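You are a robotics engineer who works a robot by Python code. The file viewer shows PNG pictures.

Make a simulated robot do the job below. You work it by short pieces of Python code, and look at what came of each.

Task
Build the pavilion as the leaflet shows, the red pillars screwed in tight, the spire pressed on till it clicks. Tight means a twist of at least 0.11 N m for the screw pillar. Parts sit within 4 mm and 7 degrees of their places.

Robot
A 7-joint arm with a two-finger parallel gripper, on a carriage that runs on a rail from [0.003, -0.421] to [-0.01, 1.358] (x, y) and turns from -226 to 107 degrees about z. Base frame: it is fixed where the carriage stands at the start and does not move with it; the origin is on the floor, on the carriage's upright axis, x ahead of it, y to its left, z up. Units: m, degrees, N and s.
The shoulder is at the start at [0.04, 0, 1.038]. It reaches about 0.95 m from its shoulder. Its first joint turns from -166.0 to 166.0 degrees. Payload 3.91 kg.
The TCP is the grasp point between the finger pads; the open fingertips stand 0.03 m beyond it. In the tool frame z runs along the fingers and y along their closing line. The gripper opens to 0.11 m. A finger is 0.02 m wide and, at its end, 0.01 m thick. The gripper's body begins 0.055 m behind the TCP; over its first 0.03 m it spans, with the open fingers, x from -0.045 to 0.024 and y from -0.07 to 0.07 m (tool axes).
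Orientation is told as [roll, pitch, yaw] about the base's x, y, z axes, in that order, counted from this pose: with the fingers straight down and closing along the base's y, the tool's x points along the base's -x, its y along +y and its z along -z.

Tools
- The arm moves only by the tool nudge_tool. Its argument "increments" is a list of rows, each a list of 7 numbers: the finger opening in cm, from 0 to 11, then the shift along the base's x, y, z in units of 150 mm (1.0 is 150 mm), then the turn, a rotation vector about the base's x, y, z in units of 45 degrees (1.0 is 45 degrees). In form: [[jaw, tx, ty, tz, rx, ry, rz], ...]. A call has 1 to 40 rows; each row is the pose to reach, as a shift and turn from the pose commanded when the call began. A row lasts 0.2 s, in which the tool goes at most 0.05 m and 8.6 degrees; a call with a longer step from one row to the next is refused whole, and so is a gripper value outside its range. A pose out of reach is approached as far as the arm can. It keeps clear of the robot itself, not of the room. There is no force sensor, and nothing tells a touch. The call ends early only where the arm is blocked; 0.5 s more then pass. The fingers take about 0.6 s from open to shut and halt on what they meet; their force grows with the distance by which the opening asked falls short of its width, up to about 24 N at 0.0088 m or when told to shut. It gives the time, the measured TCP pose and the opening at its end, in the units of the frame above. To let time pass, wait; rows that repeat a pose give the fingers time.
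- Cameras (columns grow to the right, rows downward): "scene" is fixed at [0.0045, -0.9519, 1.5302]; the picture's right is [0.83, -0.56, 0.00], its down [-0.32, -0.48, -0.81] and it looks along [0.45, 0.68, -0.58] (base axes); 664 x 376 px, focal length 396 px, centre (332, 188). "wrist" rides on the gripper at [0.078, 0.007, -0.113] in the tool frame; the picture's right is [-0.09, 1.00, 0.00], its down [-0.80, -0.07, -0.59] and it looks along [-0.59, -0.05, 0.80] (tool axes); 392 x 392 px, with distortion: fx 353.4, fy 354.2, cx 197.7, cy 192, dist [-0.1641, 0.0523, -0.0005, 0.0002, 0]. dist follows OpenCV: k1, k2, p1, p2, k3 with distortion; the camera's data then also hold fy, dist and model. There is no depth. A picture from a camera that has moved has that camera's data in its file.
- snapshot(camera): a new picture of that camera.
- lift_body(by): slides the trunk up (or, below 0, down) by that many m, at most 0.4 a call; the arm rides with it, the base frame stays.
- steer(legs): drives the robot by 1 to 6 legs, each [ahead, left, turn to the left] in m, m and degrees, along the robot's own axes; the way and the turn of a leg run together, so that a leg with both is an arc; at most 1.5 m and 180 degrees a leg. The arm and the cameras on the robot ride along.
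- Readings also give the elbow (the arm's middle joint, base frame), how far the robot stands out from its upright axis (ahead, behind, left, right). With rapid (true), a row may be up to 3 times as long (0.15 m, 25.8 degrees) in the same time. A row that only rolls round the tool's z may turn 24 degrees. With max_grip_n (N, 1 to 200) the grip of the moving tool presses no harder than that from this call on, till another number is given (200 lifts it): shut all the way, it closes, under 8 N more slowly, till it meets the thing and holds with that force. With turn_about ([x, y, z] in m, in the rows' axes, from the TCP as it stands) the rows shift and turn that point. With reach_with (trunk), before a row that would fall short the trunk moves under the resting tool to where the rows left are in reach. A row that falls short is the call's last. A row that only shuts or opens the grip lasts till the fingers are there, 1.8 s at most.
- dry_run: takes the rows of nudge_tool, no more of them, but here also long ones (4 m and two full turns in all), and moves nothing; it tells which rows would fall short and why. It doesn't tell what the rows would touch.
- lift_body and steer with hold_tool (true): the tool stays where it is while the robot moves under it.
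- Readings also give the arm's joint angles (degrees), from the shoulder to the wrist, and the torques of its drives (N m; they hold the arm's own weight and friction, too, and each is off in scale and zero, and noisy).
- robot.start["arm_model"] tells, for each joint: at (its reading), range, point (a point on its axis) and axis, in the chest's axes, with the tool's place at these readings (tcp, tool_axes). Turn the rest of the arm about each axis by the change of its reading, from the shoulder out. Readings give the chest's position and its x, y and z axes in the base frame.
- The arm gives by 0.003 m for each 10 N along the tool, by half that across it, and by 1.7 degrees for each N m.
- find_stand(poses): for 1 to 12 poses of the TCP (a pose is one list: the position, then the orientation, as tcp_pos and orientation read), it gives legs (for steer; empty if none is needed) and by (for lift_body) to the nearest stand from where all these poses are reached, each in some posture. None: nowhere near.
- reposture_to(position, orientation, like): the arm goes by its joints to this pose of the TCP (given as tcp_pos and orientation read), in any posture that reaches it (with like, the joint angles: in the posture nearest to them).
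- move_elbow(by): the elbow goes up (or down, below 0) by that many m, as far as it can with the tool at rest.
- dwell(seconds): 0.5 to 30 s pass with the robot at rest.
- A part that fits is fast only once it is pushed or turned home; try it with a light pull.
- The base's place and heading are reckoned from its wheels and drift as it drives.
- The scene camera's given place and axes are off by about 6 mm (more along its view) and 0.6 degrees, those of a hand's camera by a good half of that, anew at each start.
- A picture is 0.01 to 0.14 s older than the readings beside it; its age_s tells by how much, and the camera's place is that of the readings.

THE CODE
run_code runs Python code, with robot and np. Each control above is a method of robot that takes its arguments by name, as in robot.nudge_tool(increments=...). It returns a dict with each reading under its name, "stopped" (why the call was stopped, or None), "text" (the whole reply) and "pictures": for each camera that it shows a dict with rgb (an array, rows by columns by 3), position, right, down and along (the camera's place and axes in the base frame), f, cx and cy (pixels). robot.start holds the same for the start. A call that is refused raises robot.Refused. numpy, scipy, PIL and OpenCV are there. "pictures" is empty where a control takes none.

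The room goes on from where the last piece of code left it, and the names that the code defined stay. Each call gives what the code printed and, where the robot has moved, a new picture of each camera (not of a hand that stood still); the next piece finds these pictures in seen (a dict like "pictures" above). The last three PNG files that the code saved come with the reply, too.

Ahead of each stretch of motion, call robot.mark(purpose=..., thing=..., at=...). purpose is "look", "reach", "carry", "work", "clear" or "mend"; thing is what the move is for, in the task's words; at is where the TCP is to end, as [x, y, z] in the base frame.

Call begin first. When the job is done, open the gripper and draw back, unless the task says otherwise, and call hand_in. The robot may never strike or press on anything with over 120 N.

Request:
begin()

```text
The code runs in /workdir/runs/start0.
time: 0.0
tcp_pos: [0.1224, -0.4179, 1.2039]
orientation: [0.0, 0.0, -0.1]
finger_gap: 0.11
joint angles: [72.4, 3.9, -6.9, 92.9, 0.5, 83.2, -79.3]
joint torques: [0.1, -11.75, 0.58, -8.44, 0.11, 0.01, 0.06]
elbow: [0.0572, -0.0615, 1.4154]
trunk travel left (down, up): [-0.483, 0.107]
robot x, y, heading: [-0.0008, 0.0014, -0.1]
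stands out: [0.209, 0.209, 1.569, 0.632]
chest position: [0.0006, 0.0003, 1.0384]
chest axes: [[1.0, 0.0, 0.0], [0.0, 1.0, 0.0], [0.0, 0.0, 1.0]]
at 0 s; pictures: scene, wrist
```

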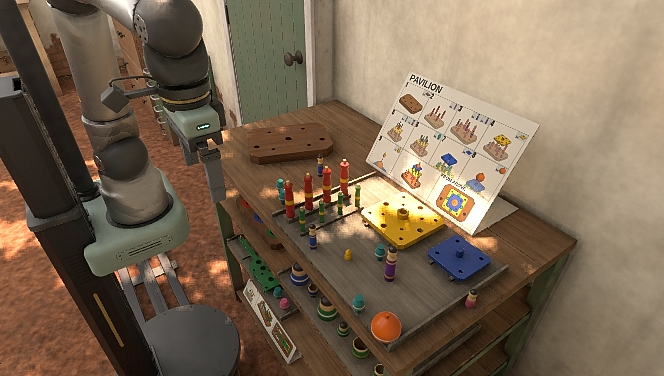

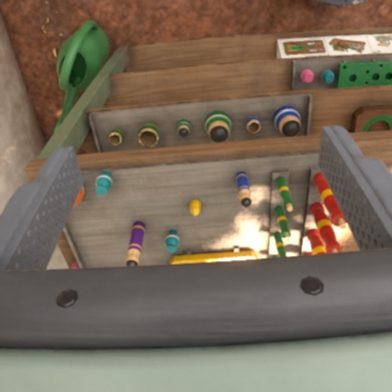

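```python
import cv2, json
from PIL import Image
print(robot.start.keys())
print(robot.start['text'])
print(robot.start['arm_model'])
for k,p in robot.start['pictures'].items():
    print(k,{a:b for a,b in p.items() if a!='rgb'})
def save(img,name,box=None,s=3):
    if box: img=img[box[1]:box[3],box[0]:box[2]]
    Image.fromarray(img).resize((img.shape[1]*s,img.shape[0]*s),Image.BICUBIC).save(name)
sc=robot.start['pictures']['scene']['rgb']
save(sc,'a.png',(355,60,555,245),6)
save(sc,'b.png',(230,105,520,355),4)
save(robot.start['pictures']['wrist']['rgb'],'c.png',None,3)
```

```text
dict_keys(['stopped', 'text', 'time', 'tcp_pos', 'orientation', 'finger_gap', 'joint angles', 'joint torques', 'elbow', 'trunk travel left (down, up)', 'robot x, y, heading', 'stands out', 'chest position', 'chest axes', 'pictures', 'arm_model'])
time: 0.0
tcp_pos: [0.1224, -0.4179, 1.2039]
orientation: [0.0, 0.0, -0.1]
finger_gap: 0.11
joint angles: [72.4, 3.9, -6.9, 92.9, 0.5, 83.2, -79.3]
joint torques: [0.1, -11.75, 0.58, -8.44, 0.11, 0.01, 0.06]
elbow: [0.0572, -0.0615, 1.4154]
trunk travel left (down, up): [-0.483, 0.107]
robot x, y, heading: [-0.0008, 0.0014, -0.1]
stands out: [0.209, 0.209, 1.569, 0.632]
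chest position: [0.0006, 0.0003, 1.0384]
chest axes: [[1.0, 0.0, 0.0], [0.0, 1.0, 0.0], [0.0, 0.0, 1.0]]
{'at': [72.39, 3.93, -6.87, 92.87, 0.47, 83.23, -79.29], 'range': [[-164.0, 164.0], [-84.0, 118.0], [-147.0, 147.0], [2.0, 147.0], [-164.0, 164.0], [-115.0, 115.0], [-172.0, 172.0]], 'point': [[0.04, 0.0, -0.16], [0.04, 0.0, 0.0], [0.0424, -0.0074, 0.1137], [0.0549, -0.0619, 0.3765], [0.0773, -0.1786, 0.4005], [0.1224, -0.4175, 0.3716], [0.1224, -0.4175, 0.3016]], 'axis': [[0.0, 0.0, -1.0], [0.9531, 0.3025, 0.0], [0.0207, -0.0653, 0.9976], [0.9824, 0.1866, -0.0082], [0.1844, -0.9758, -0.1179], [0.9826, 0.1857, 0.0], [0.0, 0.0001, -1.0]], 'slides': [False, False, False, False, False, False, False], 'tcp': [0.1224, -0.4175, 0.1666], 'tool_axes': [[-1.0, 0.0001, 0.0], [0.0001, 1.0, 0.0001], [0.0, 0.0001, -1.0]]}
scene {'position': array([ 0.0045, -0.9519,  1.5302]), 'right': array([ 0.8315, -0.5556,  0.    ]), 'down': array([-0.3224, -0.4824, -0.8145]), 'along': array([ 0.4525,  0.6772, -0.5802]), 'f': 395.9, 'cx': 332.0, 'cy': 188.0, 'age_s': 0.049}
wrist {'position': array([ 0.0441, -0.4108,  1.3164]), 'right': array([8.91e-02, 9.96e-01, 6.00e-04]), 'down': array([ 0.8008, -0.072 ,  0.5947]), 'along': array([ 0.5924, -0.0525, -0.804 ]), 'f': 353.4, 'cx': 197.7, 'cy': 192.0, 'fy': 354.2, 'dist': array([-0.1641,  0.0523, -0.0005,  0.0002,  0.    ]), 'model': 'radial', 'age_s': 0.037}
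at 0 s; pictures: a.png, b.png, c.png
```

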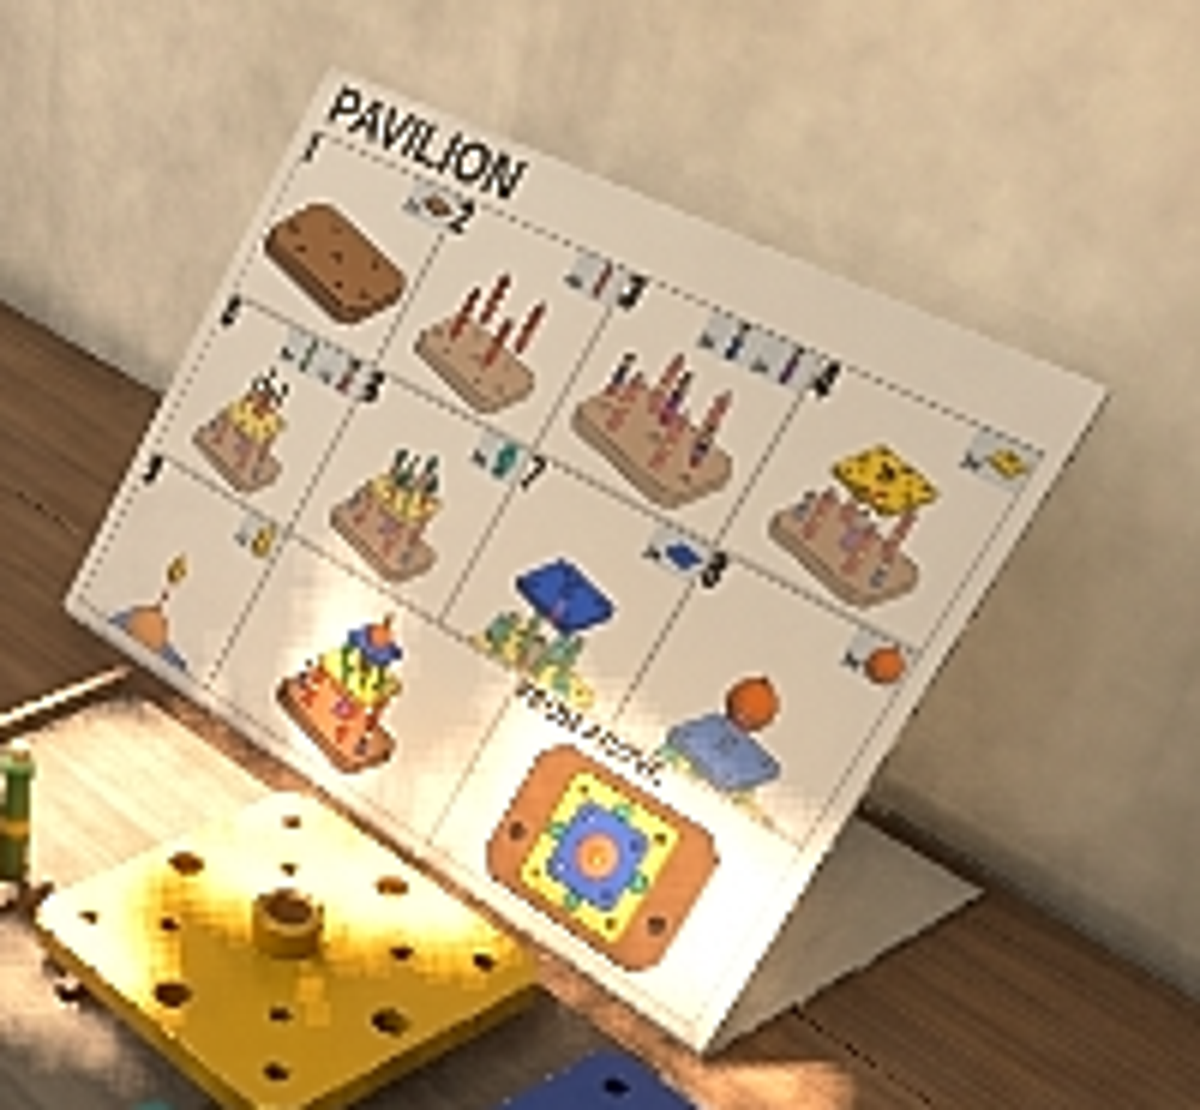

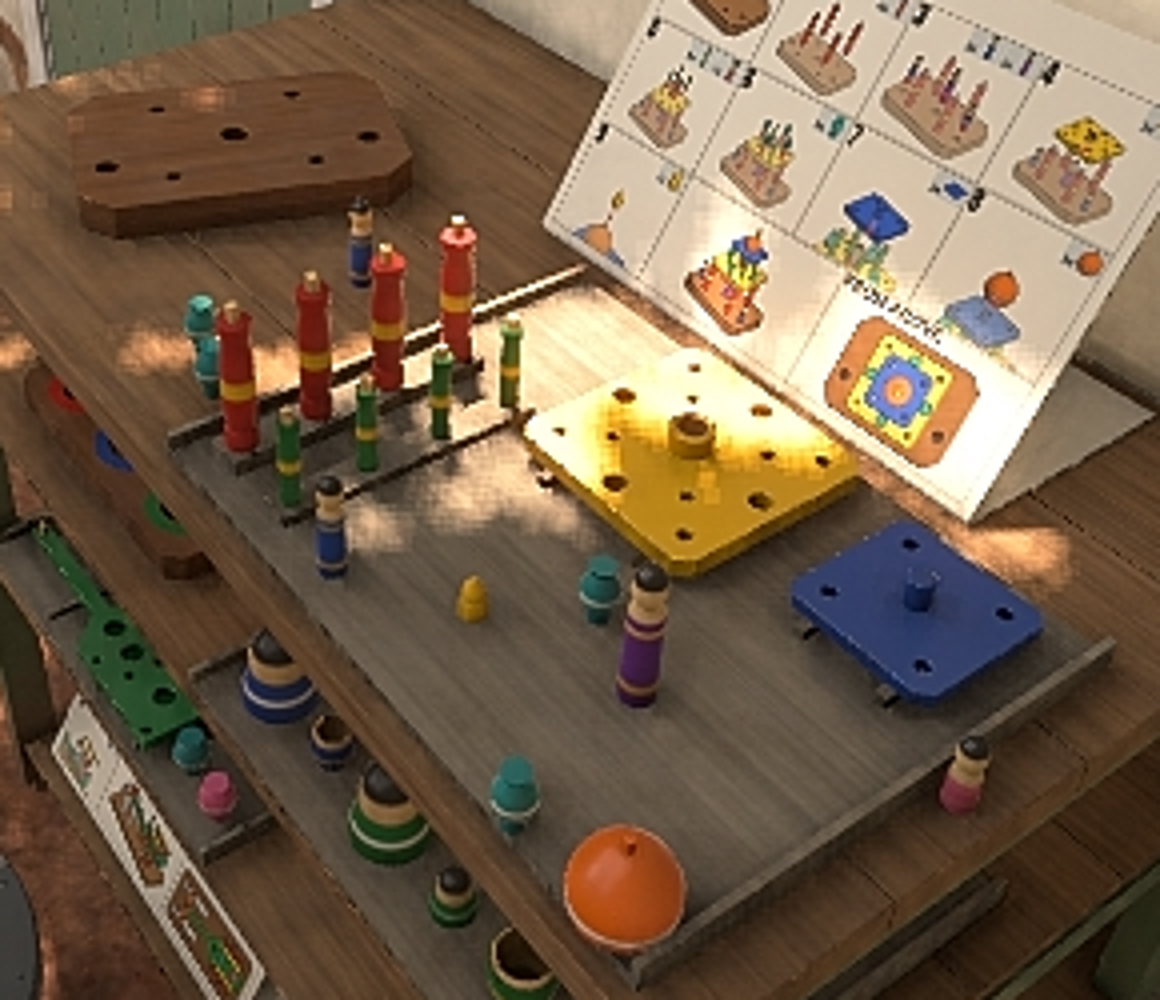

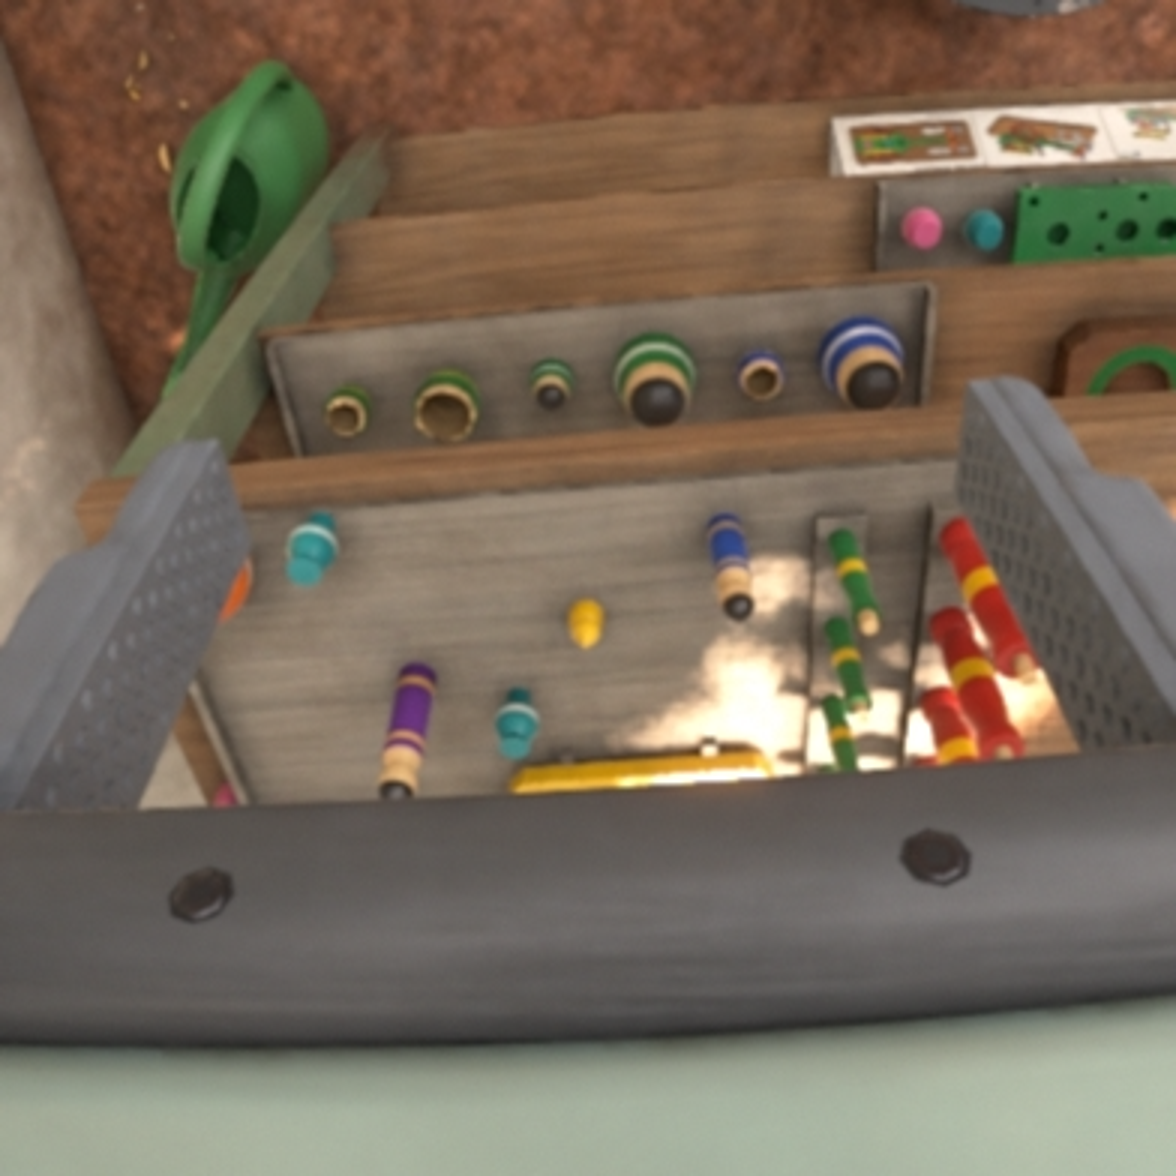

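```python
from scipy.spatial.transform import Rotation as Rot
def ray(p,u,v):
    if 'dist' in p:
        K=np.array([[p['f'],0,p['cx']],[0,p['fy'],p['cy']],[0,0,1.]])
        x,y=cv2.undistortPointsIter(np.array([[[u,v]]],float),K,np.array(p['dist'],float),None,None,(3,50,1e-9))[0,0]
    else:
        x,y=(u-p['cx'])/p['f'],(v-p['cy'])/p['f']
    d=x*np.array(p['right'])+y*np.array(p['down'])+np.array(p['along'])
    return np.array(p['position'],float),d/np.linalg.norm(d)
def proj(p,X):
    X=np.atleast_2d(X)-p['position']
    z=X@p['along'];x=X@p['right']/z;y=X@p['down']/z
    if 'dist' in p:
        k1,k2,p1,p2,k3=p['dist'];r=x*x+y*y;s=1+k1*r+k2*r*r+k3*r**3
        x,y=x*s+2*p1*x*y+p2*(r+2*x*x),y*s+p1*(r+2*y*y)+2*p2*x*y
    return np.stack([x*p['f']+p['cx'],y*p.get('fy',p['f'])+p['cy']],-1)
def onz(p,u,v,z):
    o,d=ray(p,u,v);return o+d*(z-o[2])/d[2]
def tri(obs):
    A=np.zeros((3,3));b=np.zeros(3);R=[]
    for p,u,v in obs:
        o,d=ray(p,u,v);M=np.eye(3)-np.outer(d,d);A+=M;b+=M@o;R.append((o,M))
    X=np.linalg.solve(A,b)
    return X,[float(np.linalg.norm(M@(X-o))) for o,M in R]
np.set_printoptions(precision=4,suppress=True,linewidth=160)
S0=robot.start['pictures']['scene'];W0=robot.start['pictures']['wrist']
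def sb(x,y): return (S0,230+x/4-.5,105+y/4-.5)
def wc(x,y): return (W0,x/3-.5,y/3-.5)
for n,a,b in [('spire',(472,600),(586,622)),('bluehead',(329,487),(738,605)),('purplehead',(650,580),(397,790)),('teal1top',(517,768),(305,571)),('teal2top',(603,566),(514,745)),('green1top',(287,411),(868,626)),('red1top',(232,305),(1022,664)),('red1band',(238,391),(981,581)),('green1band',(289,467),(852,567)),('bluebase',(332,570),(724,525))]:
    print(n,tri([sb(*a),wc(*b)]))
```

```text
spire (array([ 0.3837, -0.4449,  0.8959]), [0.0017249740650359397, 0.0017249740650361275])
bluehead (array([ 0.3364, -0.3729,  0.9502]), [0.001452074341170939, 0.001452074341170861])
purplehead (array([ 0.4228, -0.5409,  0.9678]), [0.0017851150005236311, 0.0017851150005237502])
teal1top (array([ 0.3196, -0.57  ,  0.9242]), [0.0018028556844872988, 0.001802855684487238])
teal2top (array([ 0.4397, -0.4878,  0.9255]), [0.0022975246151205712, 0.002297524615120289])
green1top (array([ 0.3421, -0.3177,  0.9647]), [0.0018229043434150804, 0.0018229043434149208])
red1top (array([ 0.3384, -0.2617,  1.0047]), [0.004779477860319656, 0.004779477860319628])
red1band (array([ 0.3388, -0.262 ,  0.9443]), [0.002454239216272117, 0.002454239216272092])
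green1band (array([ 0.3418, -0.3165,  0.9218]), [0.0018918873216203429, 0.0018918873216203064])
bluebase (array([ 0.3361, -0.3729,  0.8871]), [0.0014181608819317094, 0.0014181608819317528])
at 0 s; pictures: none, as the robot has not moved
```

```python
def topview(p,z,x0,x1,y0,y1,res=0.001,grid=0.05,img=None):
    xs=np.arange(x1,x0,-res);ys=np.arange(y1,y0,-res)
    X,Y=np.meshgrid(xs,ys,indexing='ij')
    P=np.stack([X.ravel(),Y.ravel(),np.full(X.size,z)],-1)
    uv=proj(p,P).reshape(X.shape+(2,)).astype(np.float32)
    out=cv2.remap(p['rgb'] if img is None else img,uv[...,0],uv[...,1],cv2.INTER_CUBIC).copy()
    if grid:
        for x in np.arange(np.ceil(x0/grid)*grid,x1,grid):
            r=int(round((x1-x)/res));cv2.line(out,(0,r),(8,r),(255,255,255),1);cv2.putText(out,'%.2f'%x,(10,r+4),0,0.4,(255,255,255),1)
            for y in np.arange(np.ceil(y0/grid)*grid,y1,grid):
                c=int(round((y1-y)/res));cv2.drawMarker(out,(c,r),(0,255,255),0,5,1)
        for y in np.arange(np.ceil(y0/grid)*grid,y1,grid):
            c=int(round((y1-y)/res));cv2.putText(out,'%.2f'%y,(c-18,12),0,0.4,(255,255,255),1)
    return out
Image.fromarray(topview(S0,0.877,0.2,0.9,-0.8,0.35,0.001)).save('a.png')
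# leaflet corners
def sa(x,y): return (S0,355+x/6-.5,60+y/6-.5)
bl=onz(*sa(68,605),0.875);br=onz(*sa(707,1050),0.875)
print(bl,br,np.linalg.norm(bl-br))
src=np.float32([sa(333,68)[1:],sa(1107,387)[1:],sa(707,1050)[1:],sa(68,605)[1:]])
H=cv2.getPerspectiveTransform(src,np.float32([[0,0],[1200,0],[1200,900],[0,900]]))
Image.fromarray(cv2.warpPerspective(sc,H,(1200,900),flags=cv2.INTER_CUBIC)).save('b.png')
e=(br-bl)/np.linalg.norm(br-bl)
for q,c in [((333,68),bl),((1107,387),br)]:
    o,d=ray(*sa(*q));t=((c-o)@e)/(d@e);print(o+t*d)
for q in [(106,166),(173,176),(157,109),(233,134),(316,159),(291,94),(368,135)]:
    print(q,onz(*sb(*q),0.9))
```

```text
[ 0.6883 -0.1212  0.875 ] [ 0.6922 -0.5413  0.875 ] 0.4200542979696664
[ 0.838  -0.1198  1.133 ]
[ 0.8374 -0.5399  1.1325]
(106, 166) [0.4219 0.1138 0.9   ]
(173, 176) [0.4595 0.0693 0.9   ]
(157, 109) [0.5004 0.1804 0.9   ]
(233, 134) [0.533  0.1046 0.9   ]
(316, 159) [0.5686 0.0297 0.9   ]
(291, 94) [0.61   0.1409 0.9   ]
(368, 135) [0.6256 0.0406 0.9   ]
at 0 s; pictures: a.png, b.png
```

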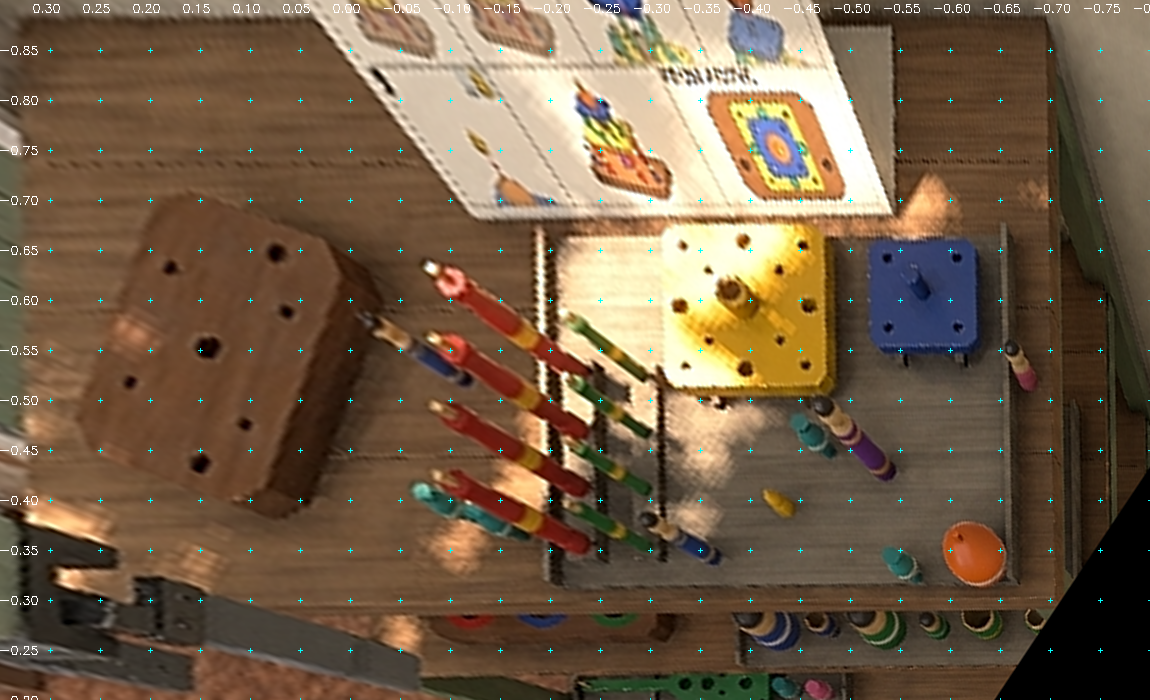

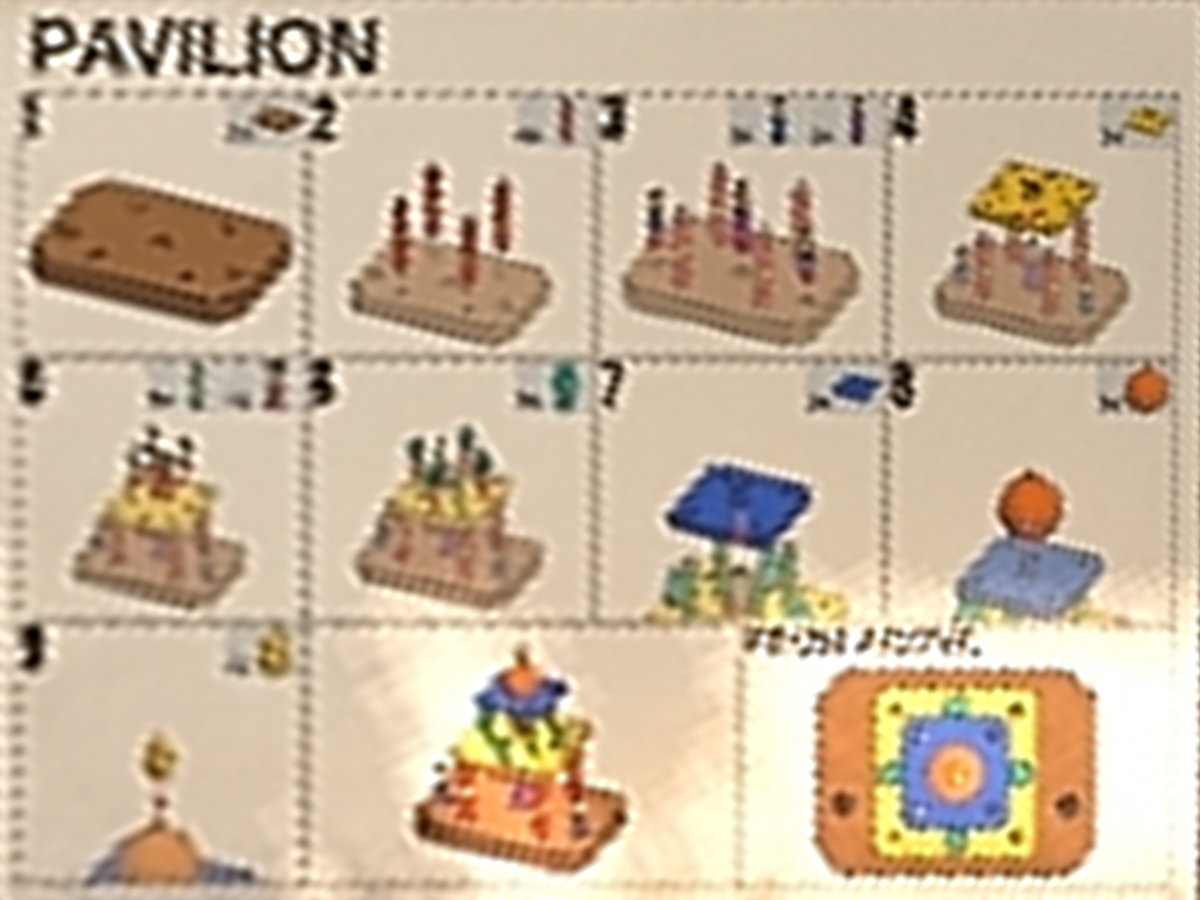

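```python
R0=np.diag([-1.,1.,-1.])
def Rm(rpy): return Rot.from_euler('xyz',rpy,degrees=True).as_matrix()@R0
def rpy_of(R): return Rot.from_matrix(R@R0.T).as_euler('xyz',degrees=True)
# nominal hand camera
Rt=Rm(robot.start['orientation']);Pt=np.array(robot.start['tcp_pos'])
CAMp=Rt.T@(W0['position']-Pt);CAMR=Rt.T@np.stack([W0['right'],W0['down'],W0['along']],1)
print(CAMp,CAMR)
def camat(P,R,cp=None,cr=None):
    cp=CAMp if cp is None else cp;cr=CAMR if cr is None else cr
    M=R@cr
    return dict(position=np.array(P)+R@cp,right=M[:,0],down=M[:,1],along=M[:,2],f=W0['f'],fy=W0['fy'],cx=W0['cx'],cy=W0['cy'],dist=W0['dist'])
class St: pass
st=St();st.P=np.array([0.1224,-0.4175,1.2045]);st.rpy=np.array([0,0,0.]);st.jaw=11.;st.last=robot.start
LOG=[]
def plan(wps,v=0.04,w=7.5,blend=0.04,ease=True):
    """wps: list of (pos,rpy,jaw); polyline with rounded corners, eased at both ends; returns absolute rows"""
    pts=[np.r_[st.P,st.rpy,st.jaw]]
    for p,r,j in wps:
        pts.append(np.r_[pts[-1][:3] if p is None else p,pts[-1][3:6] if r is None else r,pts[-1][6] if j is None else j])
    pts=np.array(pts,float)
    dense=[pts[0]]
    for i in range(1,len(pts)-1):
        a,b,c=pts[i-1],pts[i],pts[i+1]
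        la=np.linalg.norm(b[:3]-a[:3]);lc=np.linalg.norm(c[:3]-b[:3])
        r=min(blend,la*0.5,lc*0.5)
        if r<1e-4: dense.append(b);continue
        p0=b+(a-b)*r/la;p2=b+(c-b)*r/lc
        for t in np.linspace(0,1,12): dense.append((1-t)**2*p0+2*t*(1-t)*b+t*t*p2)
    dense.append(pts[-1]);dense=np.array(dense)
    d=np.diff(dense,axis=0)
    cost=np.maximum(np.linalg.norm(d[:,:3],axis=1)/v,np.linalg.norm(d[:,3:6],axis=1)/w)+1e-9
    s=np.r_[0,np.cumsum(cost)];T=s[-1]
    if ease:
        n=int(np.ceil(T+2.0)) if T>1 else max(1,int(np.ceil(T*3)))
        wts=np.array([min(1,(i+1)/3.,(n-i)/3.) for i in range(n)])
        while T/wts.sum()*wts.max()>1.0:
            n+=1;wts=np.array([min(1,(i+1)/3.,(n-i)/3.) for i in range(n)])
    else:
        n=max(1,int(np.ceil(T)));wts=np.ones(n)
    ss=np.cumsum(wts)/wts.sum()*T
    return np.stack([np.interp(ss,s,dense[:,k]) for k in range(7)],1)
def rel(rows):
    Rc=Rm(st.rpy);out=[]
    for r in rows:
        if abs(r[3])+abs(r[4])+abs(st.rpy[0])+abs(st.rpy[1])<1e-9: rv=np.array([0,0,r[5]-st.rpy[2]])
        else: rv=np.degrees(Rot.from_matrix(Rm(r[3:6])@Rc.T).as_rotvec())
        out.append([float(np.clip(r[6],0,11))]+list(map(float,(r[:3]-st.P)/0.15))+list(map(float,rv/45)))
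    return out
def show(r):
    print('t',r['time'],'tcp',r['tcp_pos'],r['orientation'],'gap',r['finger_gap'],'stop',r['stopped'],'err mm',np.round((np.array(r['tcp_pos'])-st.P)*1000,1))
    print('   q',r['joint angles'],'tau',r['joint torques'],'chest',r['chest position'])
def run(rows,quiet=False,**kw):
    rows=np.array(rows,float)
    for i in range(0,len(rows),40):
        ch=rows[i:i+40]
        r=robot.nudge_tool(increments=rel(ch),**kw)
        st.P=ch[-1,:3].copy();st.rpy=ch[-1,3:6].copy();st.jaw=ch[-1,6];st.last=r
        LOG.append((st.P.copy(),st.rpy.copy(),{k:v for k,v in r.items() if k!='pictures'}))
        if r['stopped']:
            print('STOPPED',r['text']);raise RuntimeError('stopped')
    if not quiet: show(r)
    return r
def go(wps,v=0.04,w=7.5,blend=0.04,ease=True,quiet=False,**kw): return run(plan(wps,v,w,blend,ease),quiet=quiet,**kw)
def dry(wps,**kw):
    rows=plan(wps,**kw);k=max(1,int(np.ceil(len(rows)/40)));print(len(rows),robot.dry_run(increments=rel(rows[::-1][::k][::-1]))['text'])
L=np.array([[0.6883,-0.1212,0.875],[0.6922,-0.5413,0.875],[0.8374,-0.5399,1.1325],[0.838,-0.1198,1.133]])
for P,r in [([0.57,-0.325,1.15],[0,-28,-5]),([0.59,-0.325,1.15],[0,-28,-5]),([0.58,-0.33,1.17],[0,-25,-5])]:
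    c=camat(P,Rm(r));print(c['position'],c['along'],proj(c,L).round())
dry([([0.58,-0.33,1.17],[0,-25,-5],11)])
```

```text
[ 0.0783  0.007  -0.1125] [[-0.0874 -0.8009 -0.5925]
 [ 0.9962 -0.0706 -0.0515]
 [-0.0006 -0.5947  0.804 ]]
[ 0.4491 -0.3074  1.2126] [ 0.8927 -0.1298 -0.4317] [[396. -21.]
 [ 26.  43.]
 [ 58. 288.]
 [423. 258.]]
[ 0.4691 -0.3074  1.2126] [ 0.8927 -0.1298 -0.4317] [[402. -39.]
 [ 16.  30.]
 [ 49. 285.]
 [431. 253.]]
[ 0.4625 -0.3127  1.2389] [ 0.8689 -0.1277 -0.4783] [[393. -25.]
 [ 33.  38.]
 [ 58. 282.]
 [429. 249.]]
14 every row is in reach
at 0 s; pictures: scene, wrist
```

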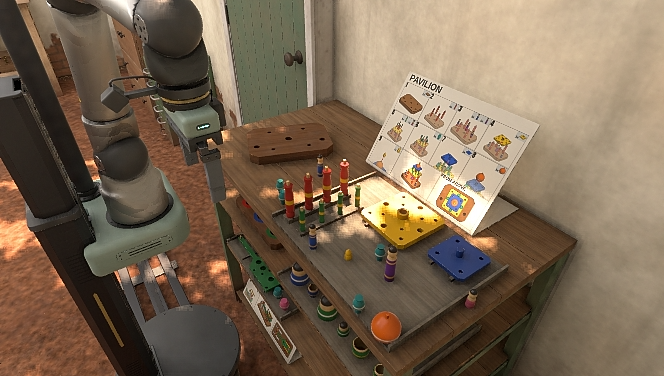

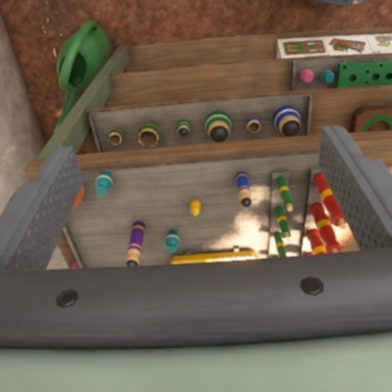

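```python
P,r=[0.57,-0.335,1.165],[0,-30,3]
c=camat(P,Rm(r));print(proj(c,L).round())
robot.mark(purpose='look',thing='leaflet',at=P)
r=go([(P,r,11)])
print(r['text'])
w=r['pictures']['wrist']['rgb']
save(w[::-1,::-1],'a.png',(0,110,392,392),4)
```

```text
[[379. -16.]
 [  7.   6.]
 [ 27. 263.]
 [385. 246.]]
t 3.3 tcp [0.5696, -0.3337, 1.1647] [0.0, -29.8, 2.8] gap 0.11 stop None err mm [-0.4  1.3 -0.3]
   q [45.8, 23.7, 10.7, 77.1, 17.0, 57.3, -46.1] tau [-0.02, -18.84, 1.38, -8.41, 0.57, -0.48, 0.06] chest [0.0005, 0.0003, 1.0379]
time: 3.3
tcp_pos: [0.5696, -0.3337, 1.1647]
orientation: [0.0, -29.8, 2.8]
finger_gap: 0.11
joint angles: [45.8, 23.7, 10.7, 77.1, 17.0, 57.3, -46.1]
joint torques: [-0.02, -18.84, 1.38, -8.41, 0.57, -0.48, 0.06]
elbow: [0.1732, -0.1268, 1.3713]
joints allow a turn about the tool's z of: [230.0, -170.0]
trunk travel left (down, up): [-0.483, 0.107]
robot x, y, heading: [-0.0008, 0.0014, -0.1]
stands out: [0.596, 0.209, 1.569, 0.632]
chest position: [0.0005, 0.0003, 1.0379]
chest axes: [[1.0, 0.0, 0.0001], [0.0, 1.0, 0.0], [-0.0001, 0.0, 1.0]]
Traceback (most recent call last):
  File "code5", line 7, in <module>
    w=r['pictures']['wrist']['rgb']
      ~~~~~~~~~~~~~^^^^^^^^^
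KeyError: 'wrist'
at 3 s; pictures: scene, wrist
```

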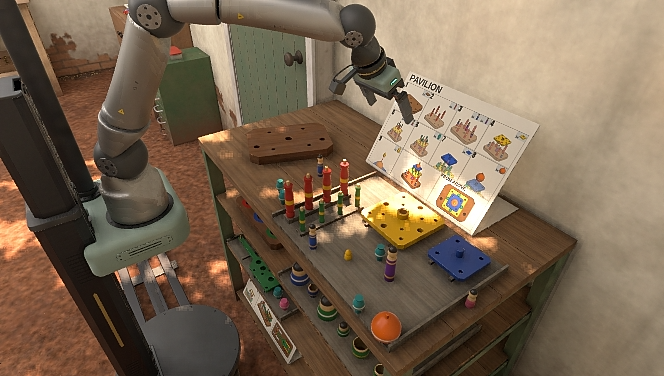

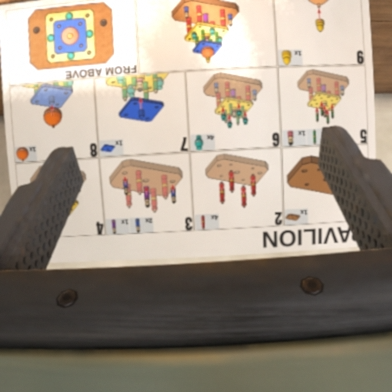

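```python
PICS={}
def snap(name=None,cam='wrist',n=1):
    ims=[]
    for i in range(n):
        r=robot.snapshot(camera=cam);p=r['pictures'][cam];ims.append(p['rgb'].astype(np.float32))
    p=dict(p);p['rgb']=np.clip(np.mean(ims,0)+.5,0,255).astype(np.uint8)
    p['cmdP']=st.P.copy();p['cmdrpy']=st.rpy.copy();p['tcp']=np.array(r.get('tcp_pos',st.last['tcp_pos']));p['ori']=np.array(r.get('orientation',st.last['orientation']));p['gap']=r.get('finger_gap')
    if name: PICS[name]=p
    return p
r=robot.snapshot(camera='wrist');print(r.keys(),r['text'])
p=snap('leaf',n=4)
w=p['rgb'][::-1,::-1]
save(w,'a.png',(20,150,210,392),6)
save(w,'b.png',(190,150,392,392),6)
```

```text
dict_keys(['stopped', 'text', 'taken', 'pictures']) taken
at 3 s; pictures: a.png, b.png
```

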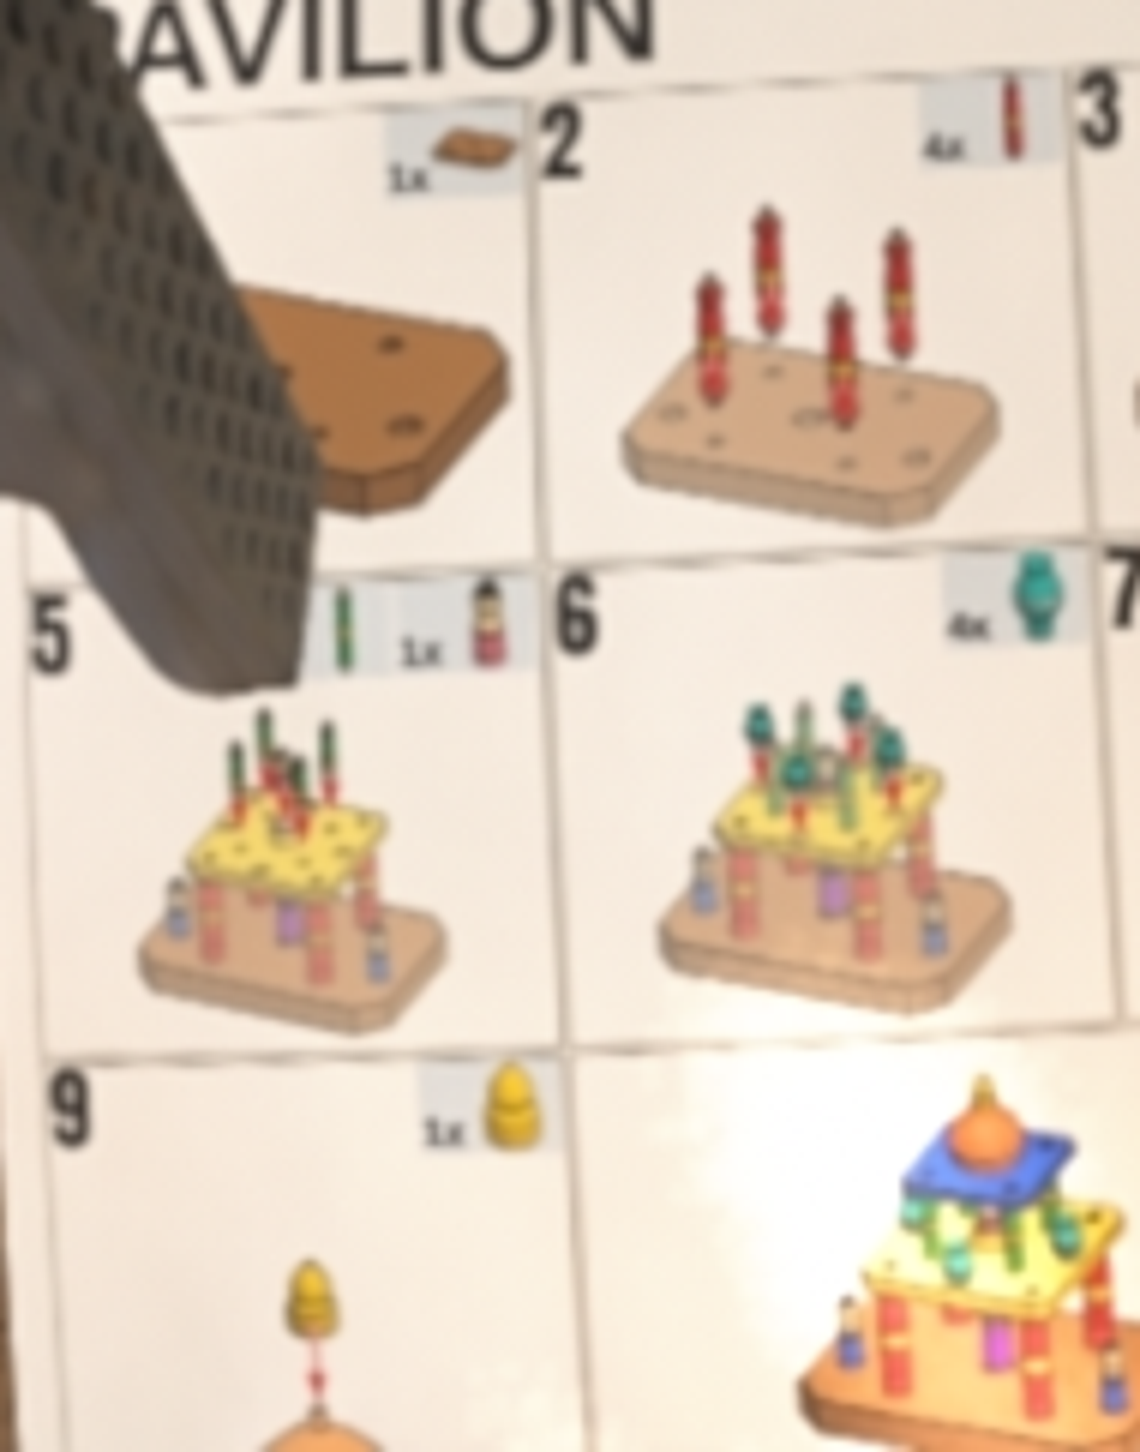

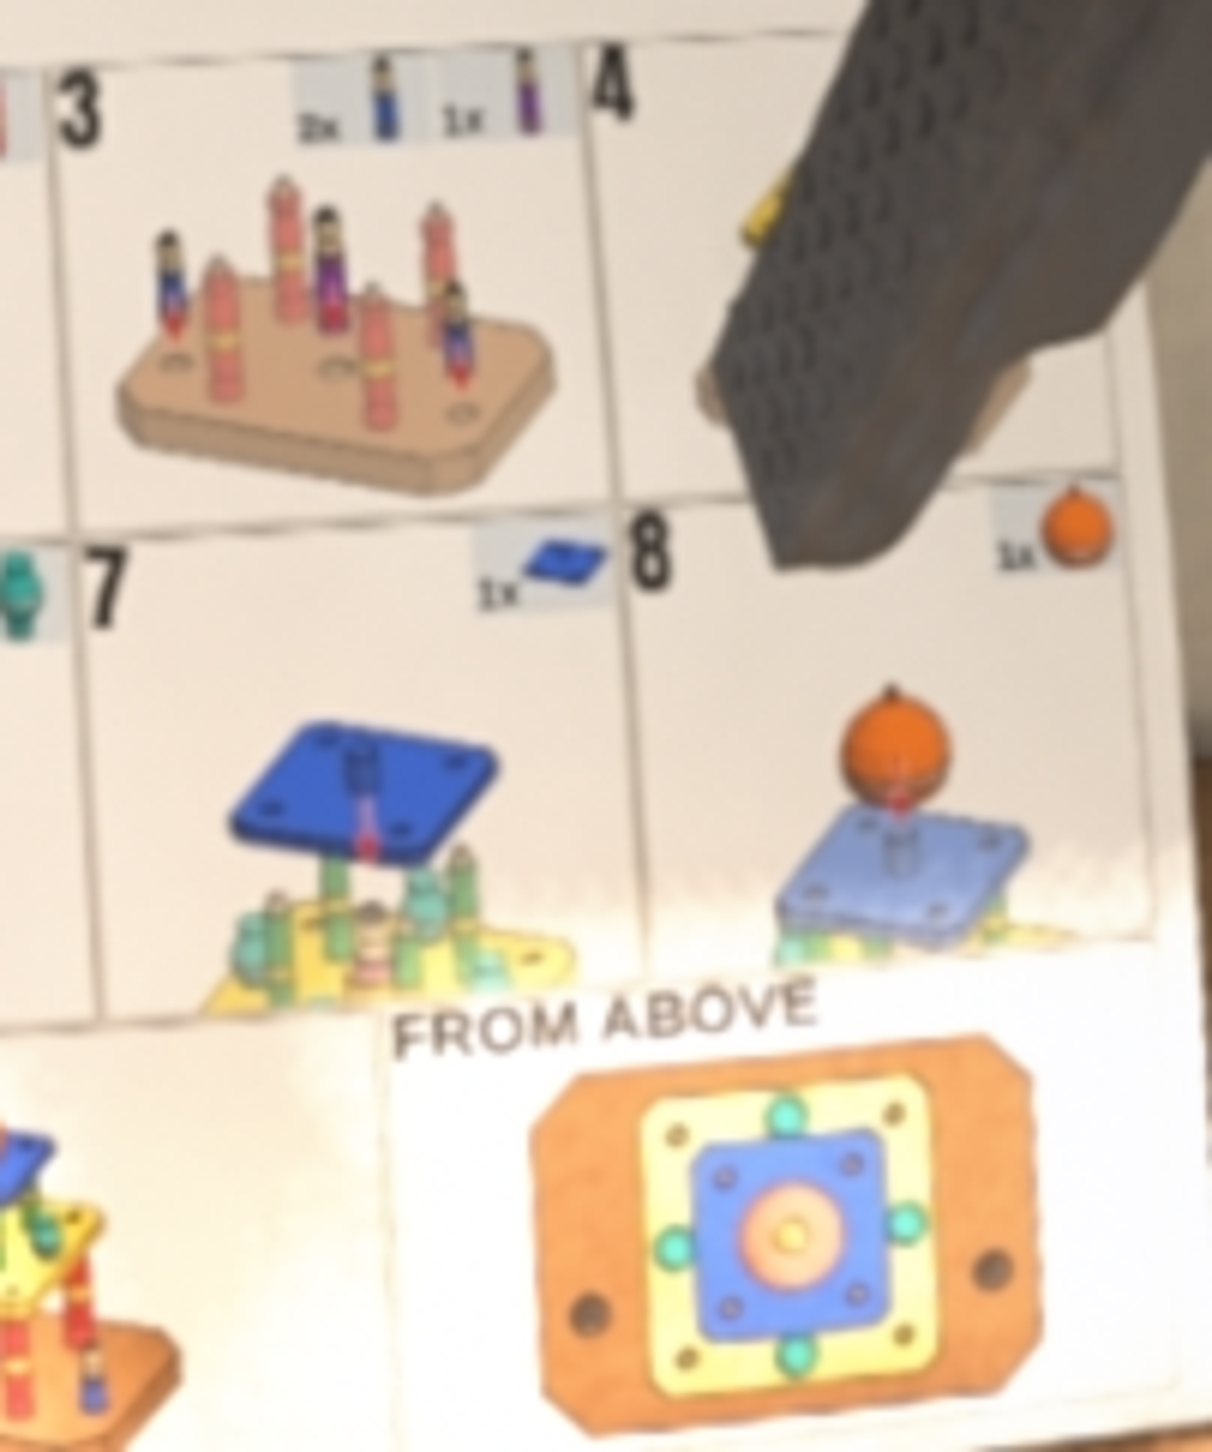

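```python
poses=[[0.61,0.141,1.04,0,0,0],[0.533,0.105,1.26,0,0,0],[0.51,-0.68,0.98,0,0,0],[0.59,-0.555,1.0,0,0,0],[0.338,-0.262,0.97,0,0,0]]
print(robot.find_stand(poses=poses)['text'])
robot.mark(purpose='reach',thing='red pillar',at=[0.57,-0.335,1.165])
r=robot.steer(legs=[[0,-0.21,0]],hold_tool=True)
print(r['text']);st.last=r
```

```text
legs: [[0.0016, -0.218, 0.0]]
by: 0.1
time: 8.1
tcp_pos: [0.5708, -0.3331, 1.1654]
orientation: [0.0, -29.8, 2.8]
finger_gap: 0.11
joint angles: [29.5, 8.2, 14.3, 98.5, 10.2, 45.6, -24.1]
joint torques: [-0.06, -12.68, 0.81, -9.26, 0.26, -0.52, 0.18]
elbow: [0.1268, -0.2449, 1.4101]
trunk travel left (down, up): [-0.482, 0.108]
robot x, y, heading: [0.0022, -0.2129, -0.1]
stands out: [0.595, 0.209, 1.78, 0.422]
chest position: [0.0021, -0.2103, 1.0372]
chest axes: [[1.0, 0.0, -0.0001], [0.0, 1.0, 0.0], [0.0001, 0.0, 1.0]]
at 8 s; pictures: scene, wrist
```

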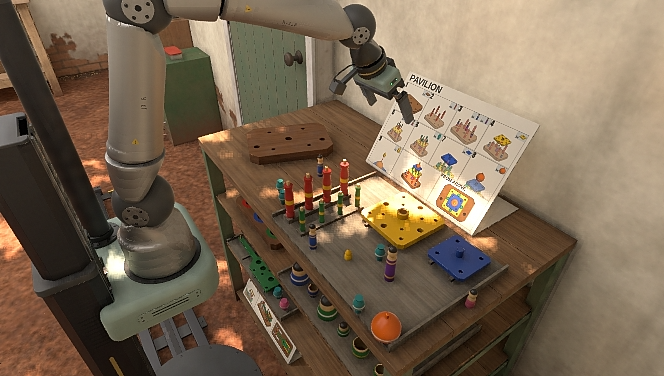

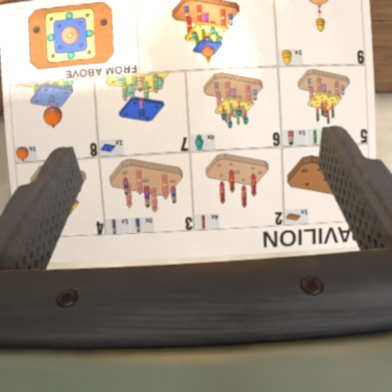

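```python
r=robot.lift_body(by=0.085,hold_tool=True);st.last=r;show(r)
p=snap('leaf2',n=3)
st.P=np.array([0.5702,-0.334,1.165]);st.rpy=np.array([0,-30,3.])
for q,z in [((232,305),1.004),((309,277),1.004),((386,248),1.004),((458,219),1.004),((287,411),0.964),((366,380),0.964),((441,349),0.964),((511,319),0.964)]:
    print(onz(*sb(*q),z))
```

```text
t 10.1 tcp [0.5707, -0.3333, 1.165] [0.0, -29.8, 2.8] gap 0.11 stop None err mm [0.7 1.7 0. ]
   q [29.5, 11.9, 14.4, 107.7, 11.8, 33.0, -27.3] tau [-0.17, -14.39, 1.34, -8.6, 0.25, -0.42, 0.15] chest [0.0018, -0.2108, 1.1211]
[ 0.3442 -0.2552  1.004 ]
[ 0.3972 -0.2546  1.004 ]
[ 0.4536 -0.2531  1.004 ]
[ 0.5106 -0.2496  1.004 ]
[ 0.3445 -0.3153  0.964 ]
[ 0.3983 -0.3156  0.964 ]
[ 0.453  -0.3146  0.964 ]
[ 0.5075 -0.3127  0.964 ]
at 10 s; pictures: scene, wrist
```

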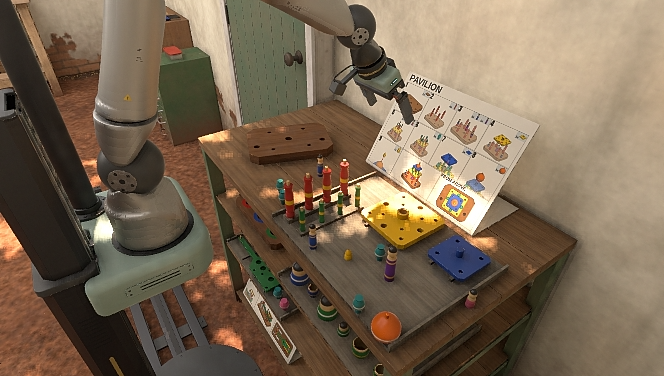

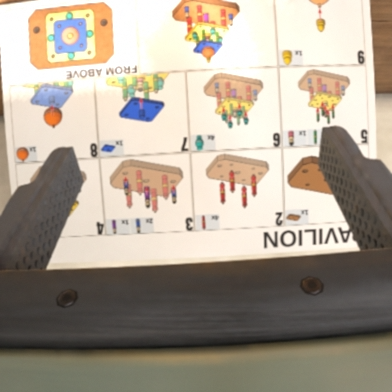

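```python
robot.mark(purpose='reach',thing='red pillar',at=[0.505,-0.26,1.10])
go([([0.53,-0.30,1.145],[0,0,10],11)])
A=snap('A',n=3)
go([([0.507,-0.262,1.11],[0,0,85],11)])
B=snap('B',n=3)
save(A['rgb'],'a.png',(0,0,392,280),3);save(B['rgb'],'b.png',(0,0,392,280),3)
```

```text
t 11.7 tcp [0.5309, -0.2983, 1.1452] [-0.1, 0.1, 9.9] gap 0.11 stop None err mm [0.9 1.7 0.2]
   q [20.0, 18.7, 12.1, 96.9, -4.4, 64.9, -16.5] tau [-0.17, -15.26, 0.83, -8.4, 0.02, 0.03, 0.14] chest [0.002, -0.2107, 1.1211]
t 14.6 tcp [0.5071, -0.2626, 1.1095] [0.0, 0.3, 85.0] gap 0.11 stop None err mm [ 0.1 -0.6 -0.5]
   q [26.9, 17.7, 24.8, 105.9, -9.0, 58.2, -83.4] tau [0.02, -14.9, 1.58, -7.79, 0.16, -0.12, 0.06] chest [0.0019, -0.2108, 1.1211]
at 15 s; pictures: scene, wrist, a.png, b.png
```

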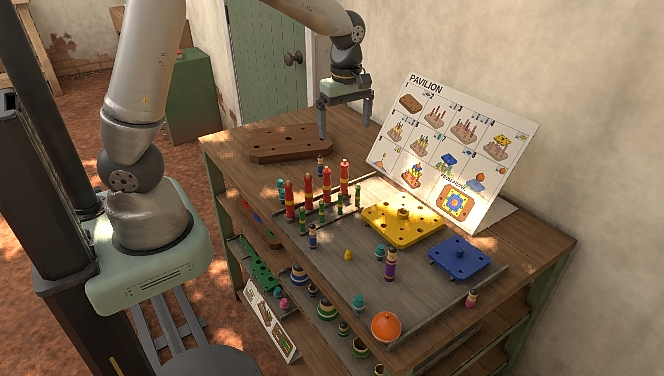

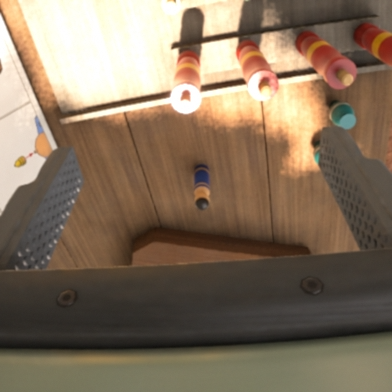

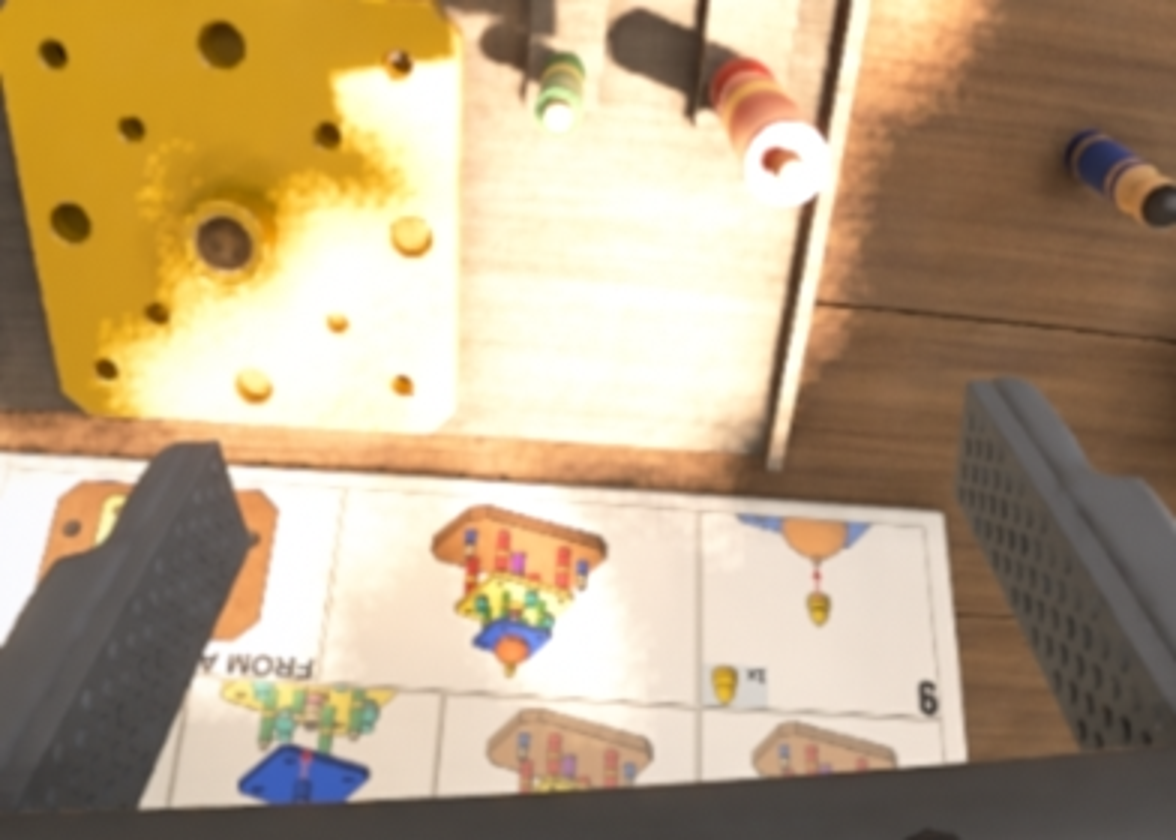

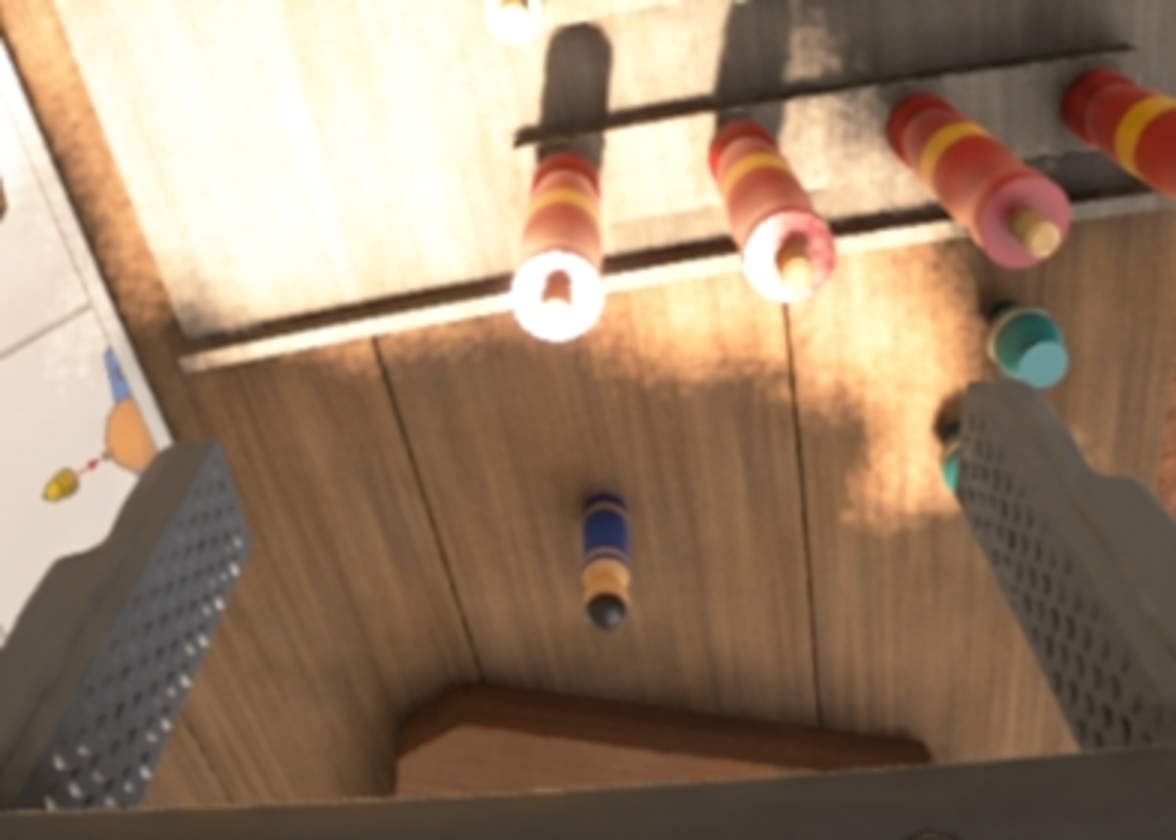

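```python
def o3(p,x,y,s=3,x0=0,y0=0): return (p,x0+x/s-.5,y0+y/s-.5)
print(tri([o3(A,786,163),o3(B,558,294)]))
print(tri([o3(A,1163,205),o3(B,606,610)]))
print(tri([o3(A,557,116),o3(B,512,22)]))
print(tri([o3(A,944,514),o3(B,178,452)]))
print(tri([o3(A,774,469),o3(B,183,362)]))
X,_=tri([o3(A,786,163),o3(B,558,294)])
robot.mark(purpose='reach',thing='red pillar',at=[X[0],X[1],0.975])
go([([X[0],X[1],1.06],[0,0,150],11)])
C=snap('C',n=3)
save(C['rgb'],'a.png',(0,0,392,280),3)
```

```text
(array([ 0.5169, -0.2542,  0.9945]), [0.0009893336746860115, 0.0009893336746860783])
(array([ 0.5283, -0.1226,  0.94  ]), [0.0009333676114408766, 0.0009333676114409977])
(array([ 0.5162, -0.3105,  0.9733]), [0.0020945861937606346, 0.0020945861937607503])
(array([ 0.8732, -0.0067,  0.5525]), [0.015937249583597938, 0.015937249583598125])
(array([ 0.653 , -0.2214,  0.9062]), [6.679552366484737e-05, 6.679552366496653e-05])
t 17.2 tcp [0.5167, -0.2555, 1.0606] [0.2, 0.1, 149.7] gap 0.11 stop None err mm [-0.2 -1.3  0.6]
   q [35.5, 25.5, 37.8, 107.8, -19.6, 53.2, -138.2] tau [-0.01, -15.41, 3.27, -6.93, 0.22, -0.16, 0.14] chest [0.0018, -0.2112, 1.1214]
at 17 s; pictures: scene, wrist, a.png
```

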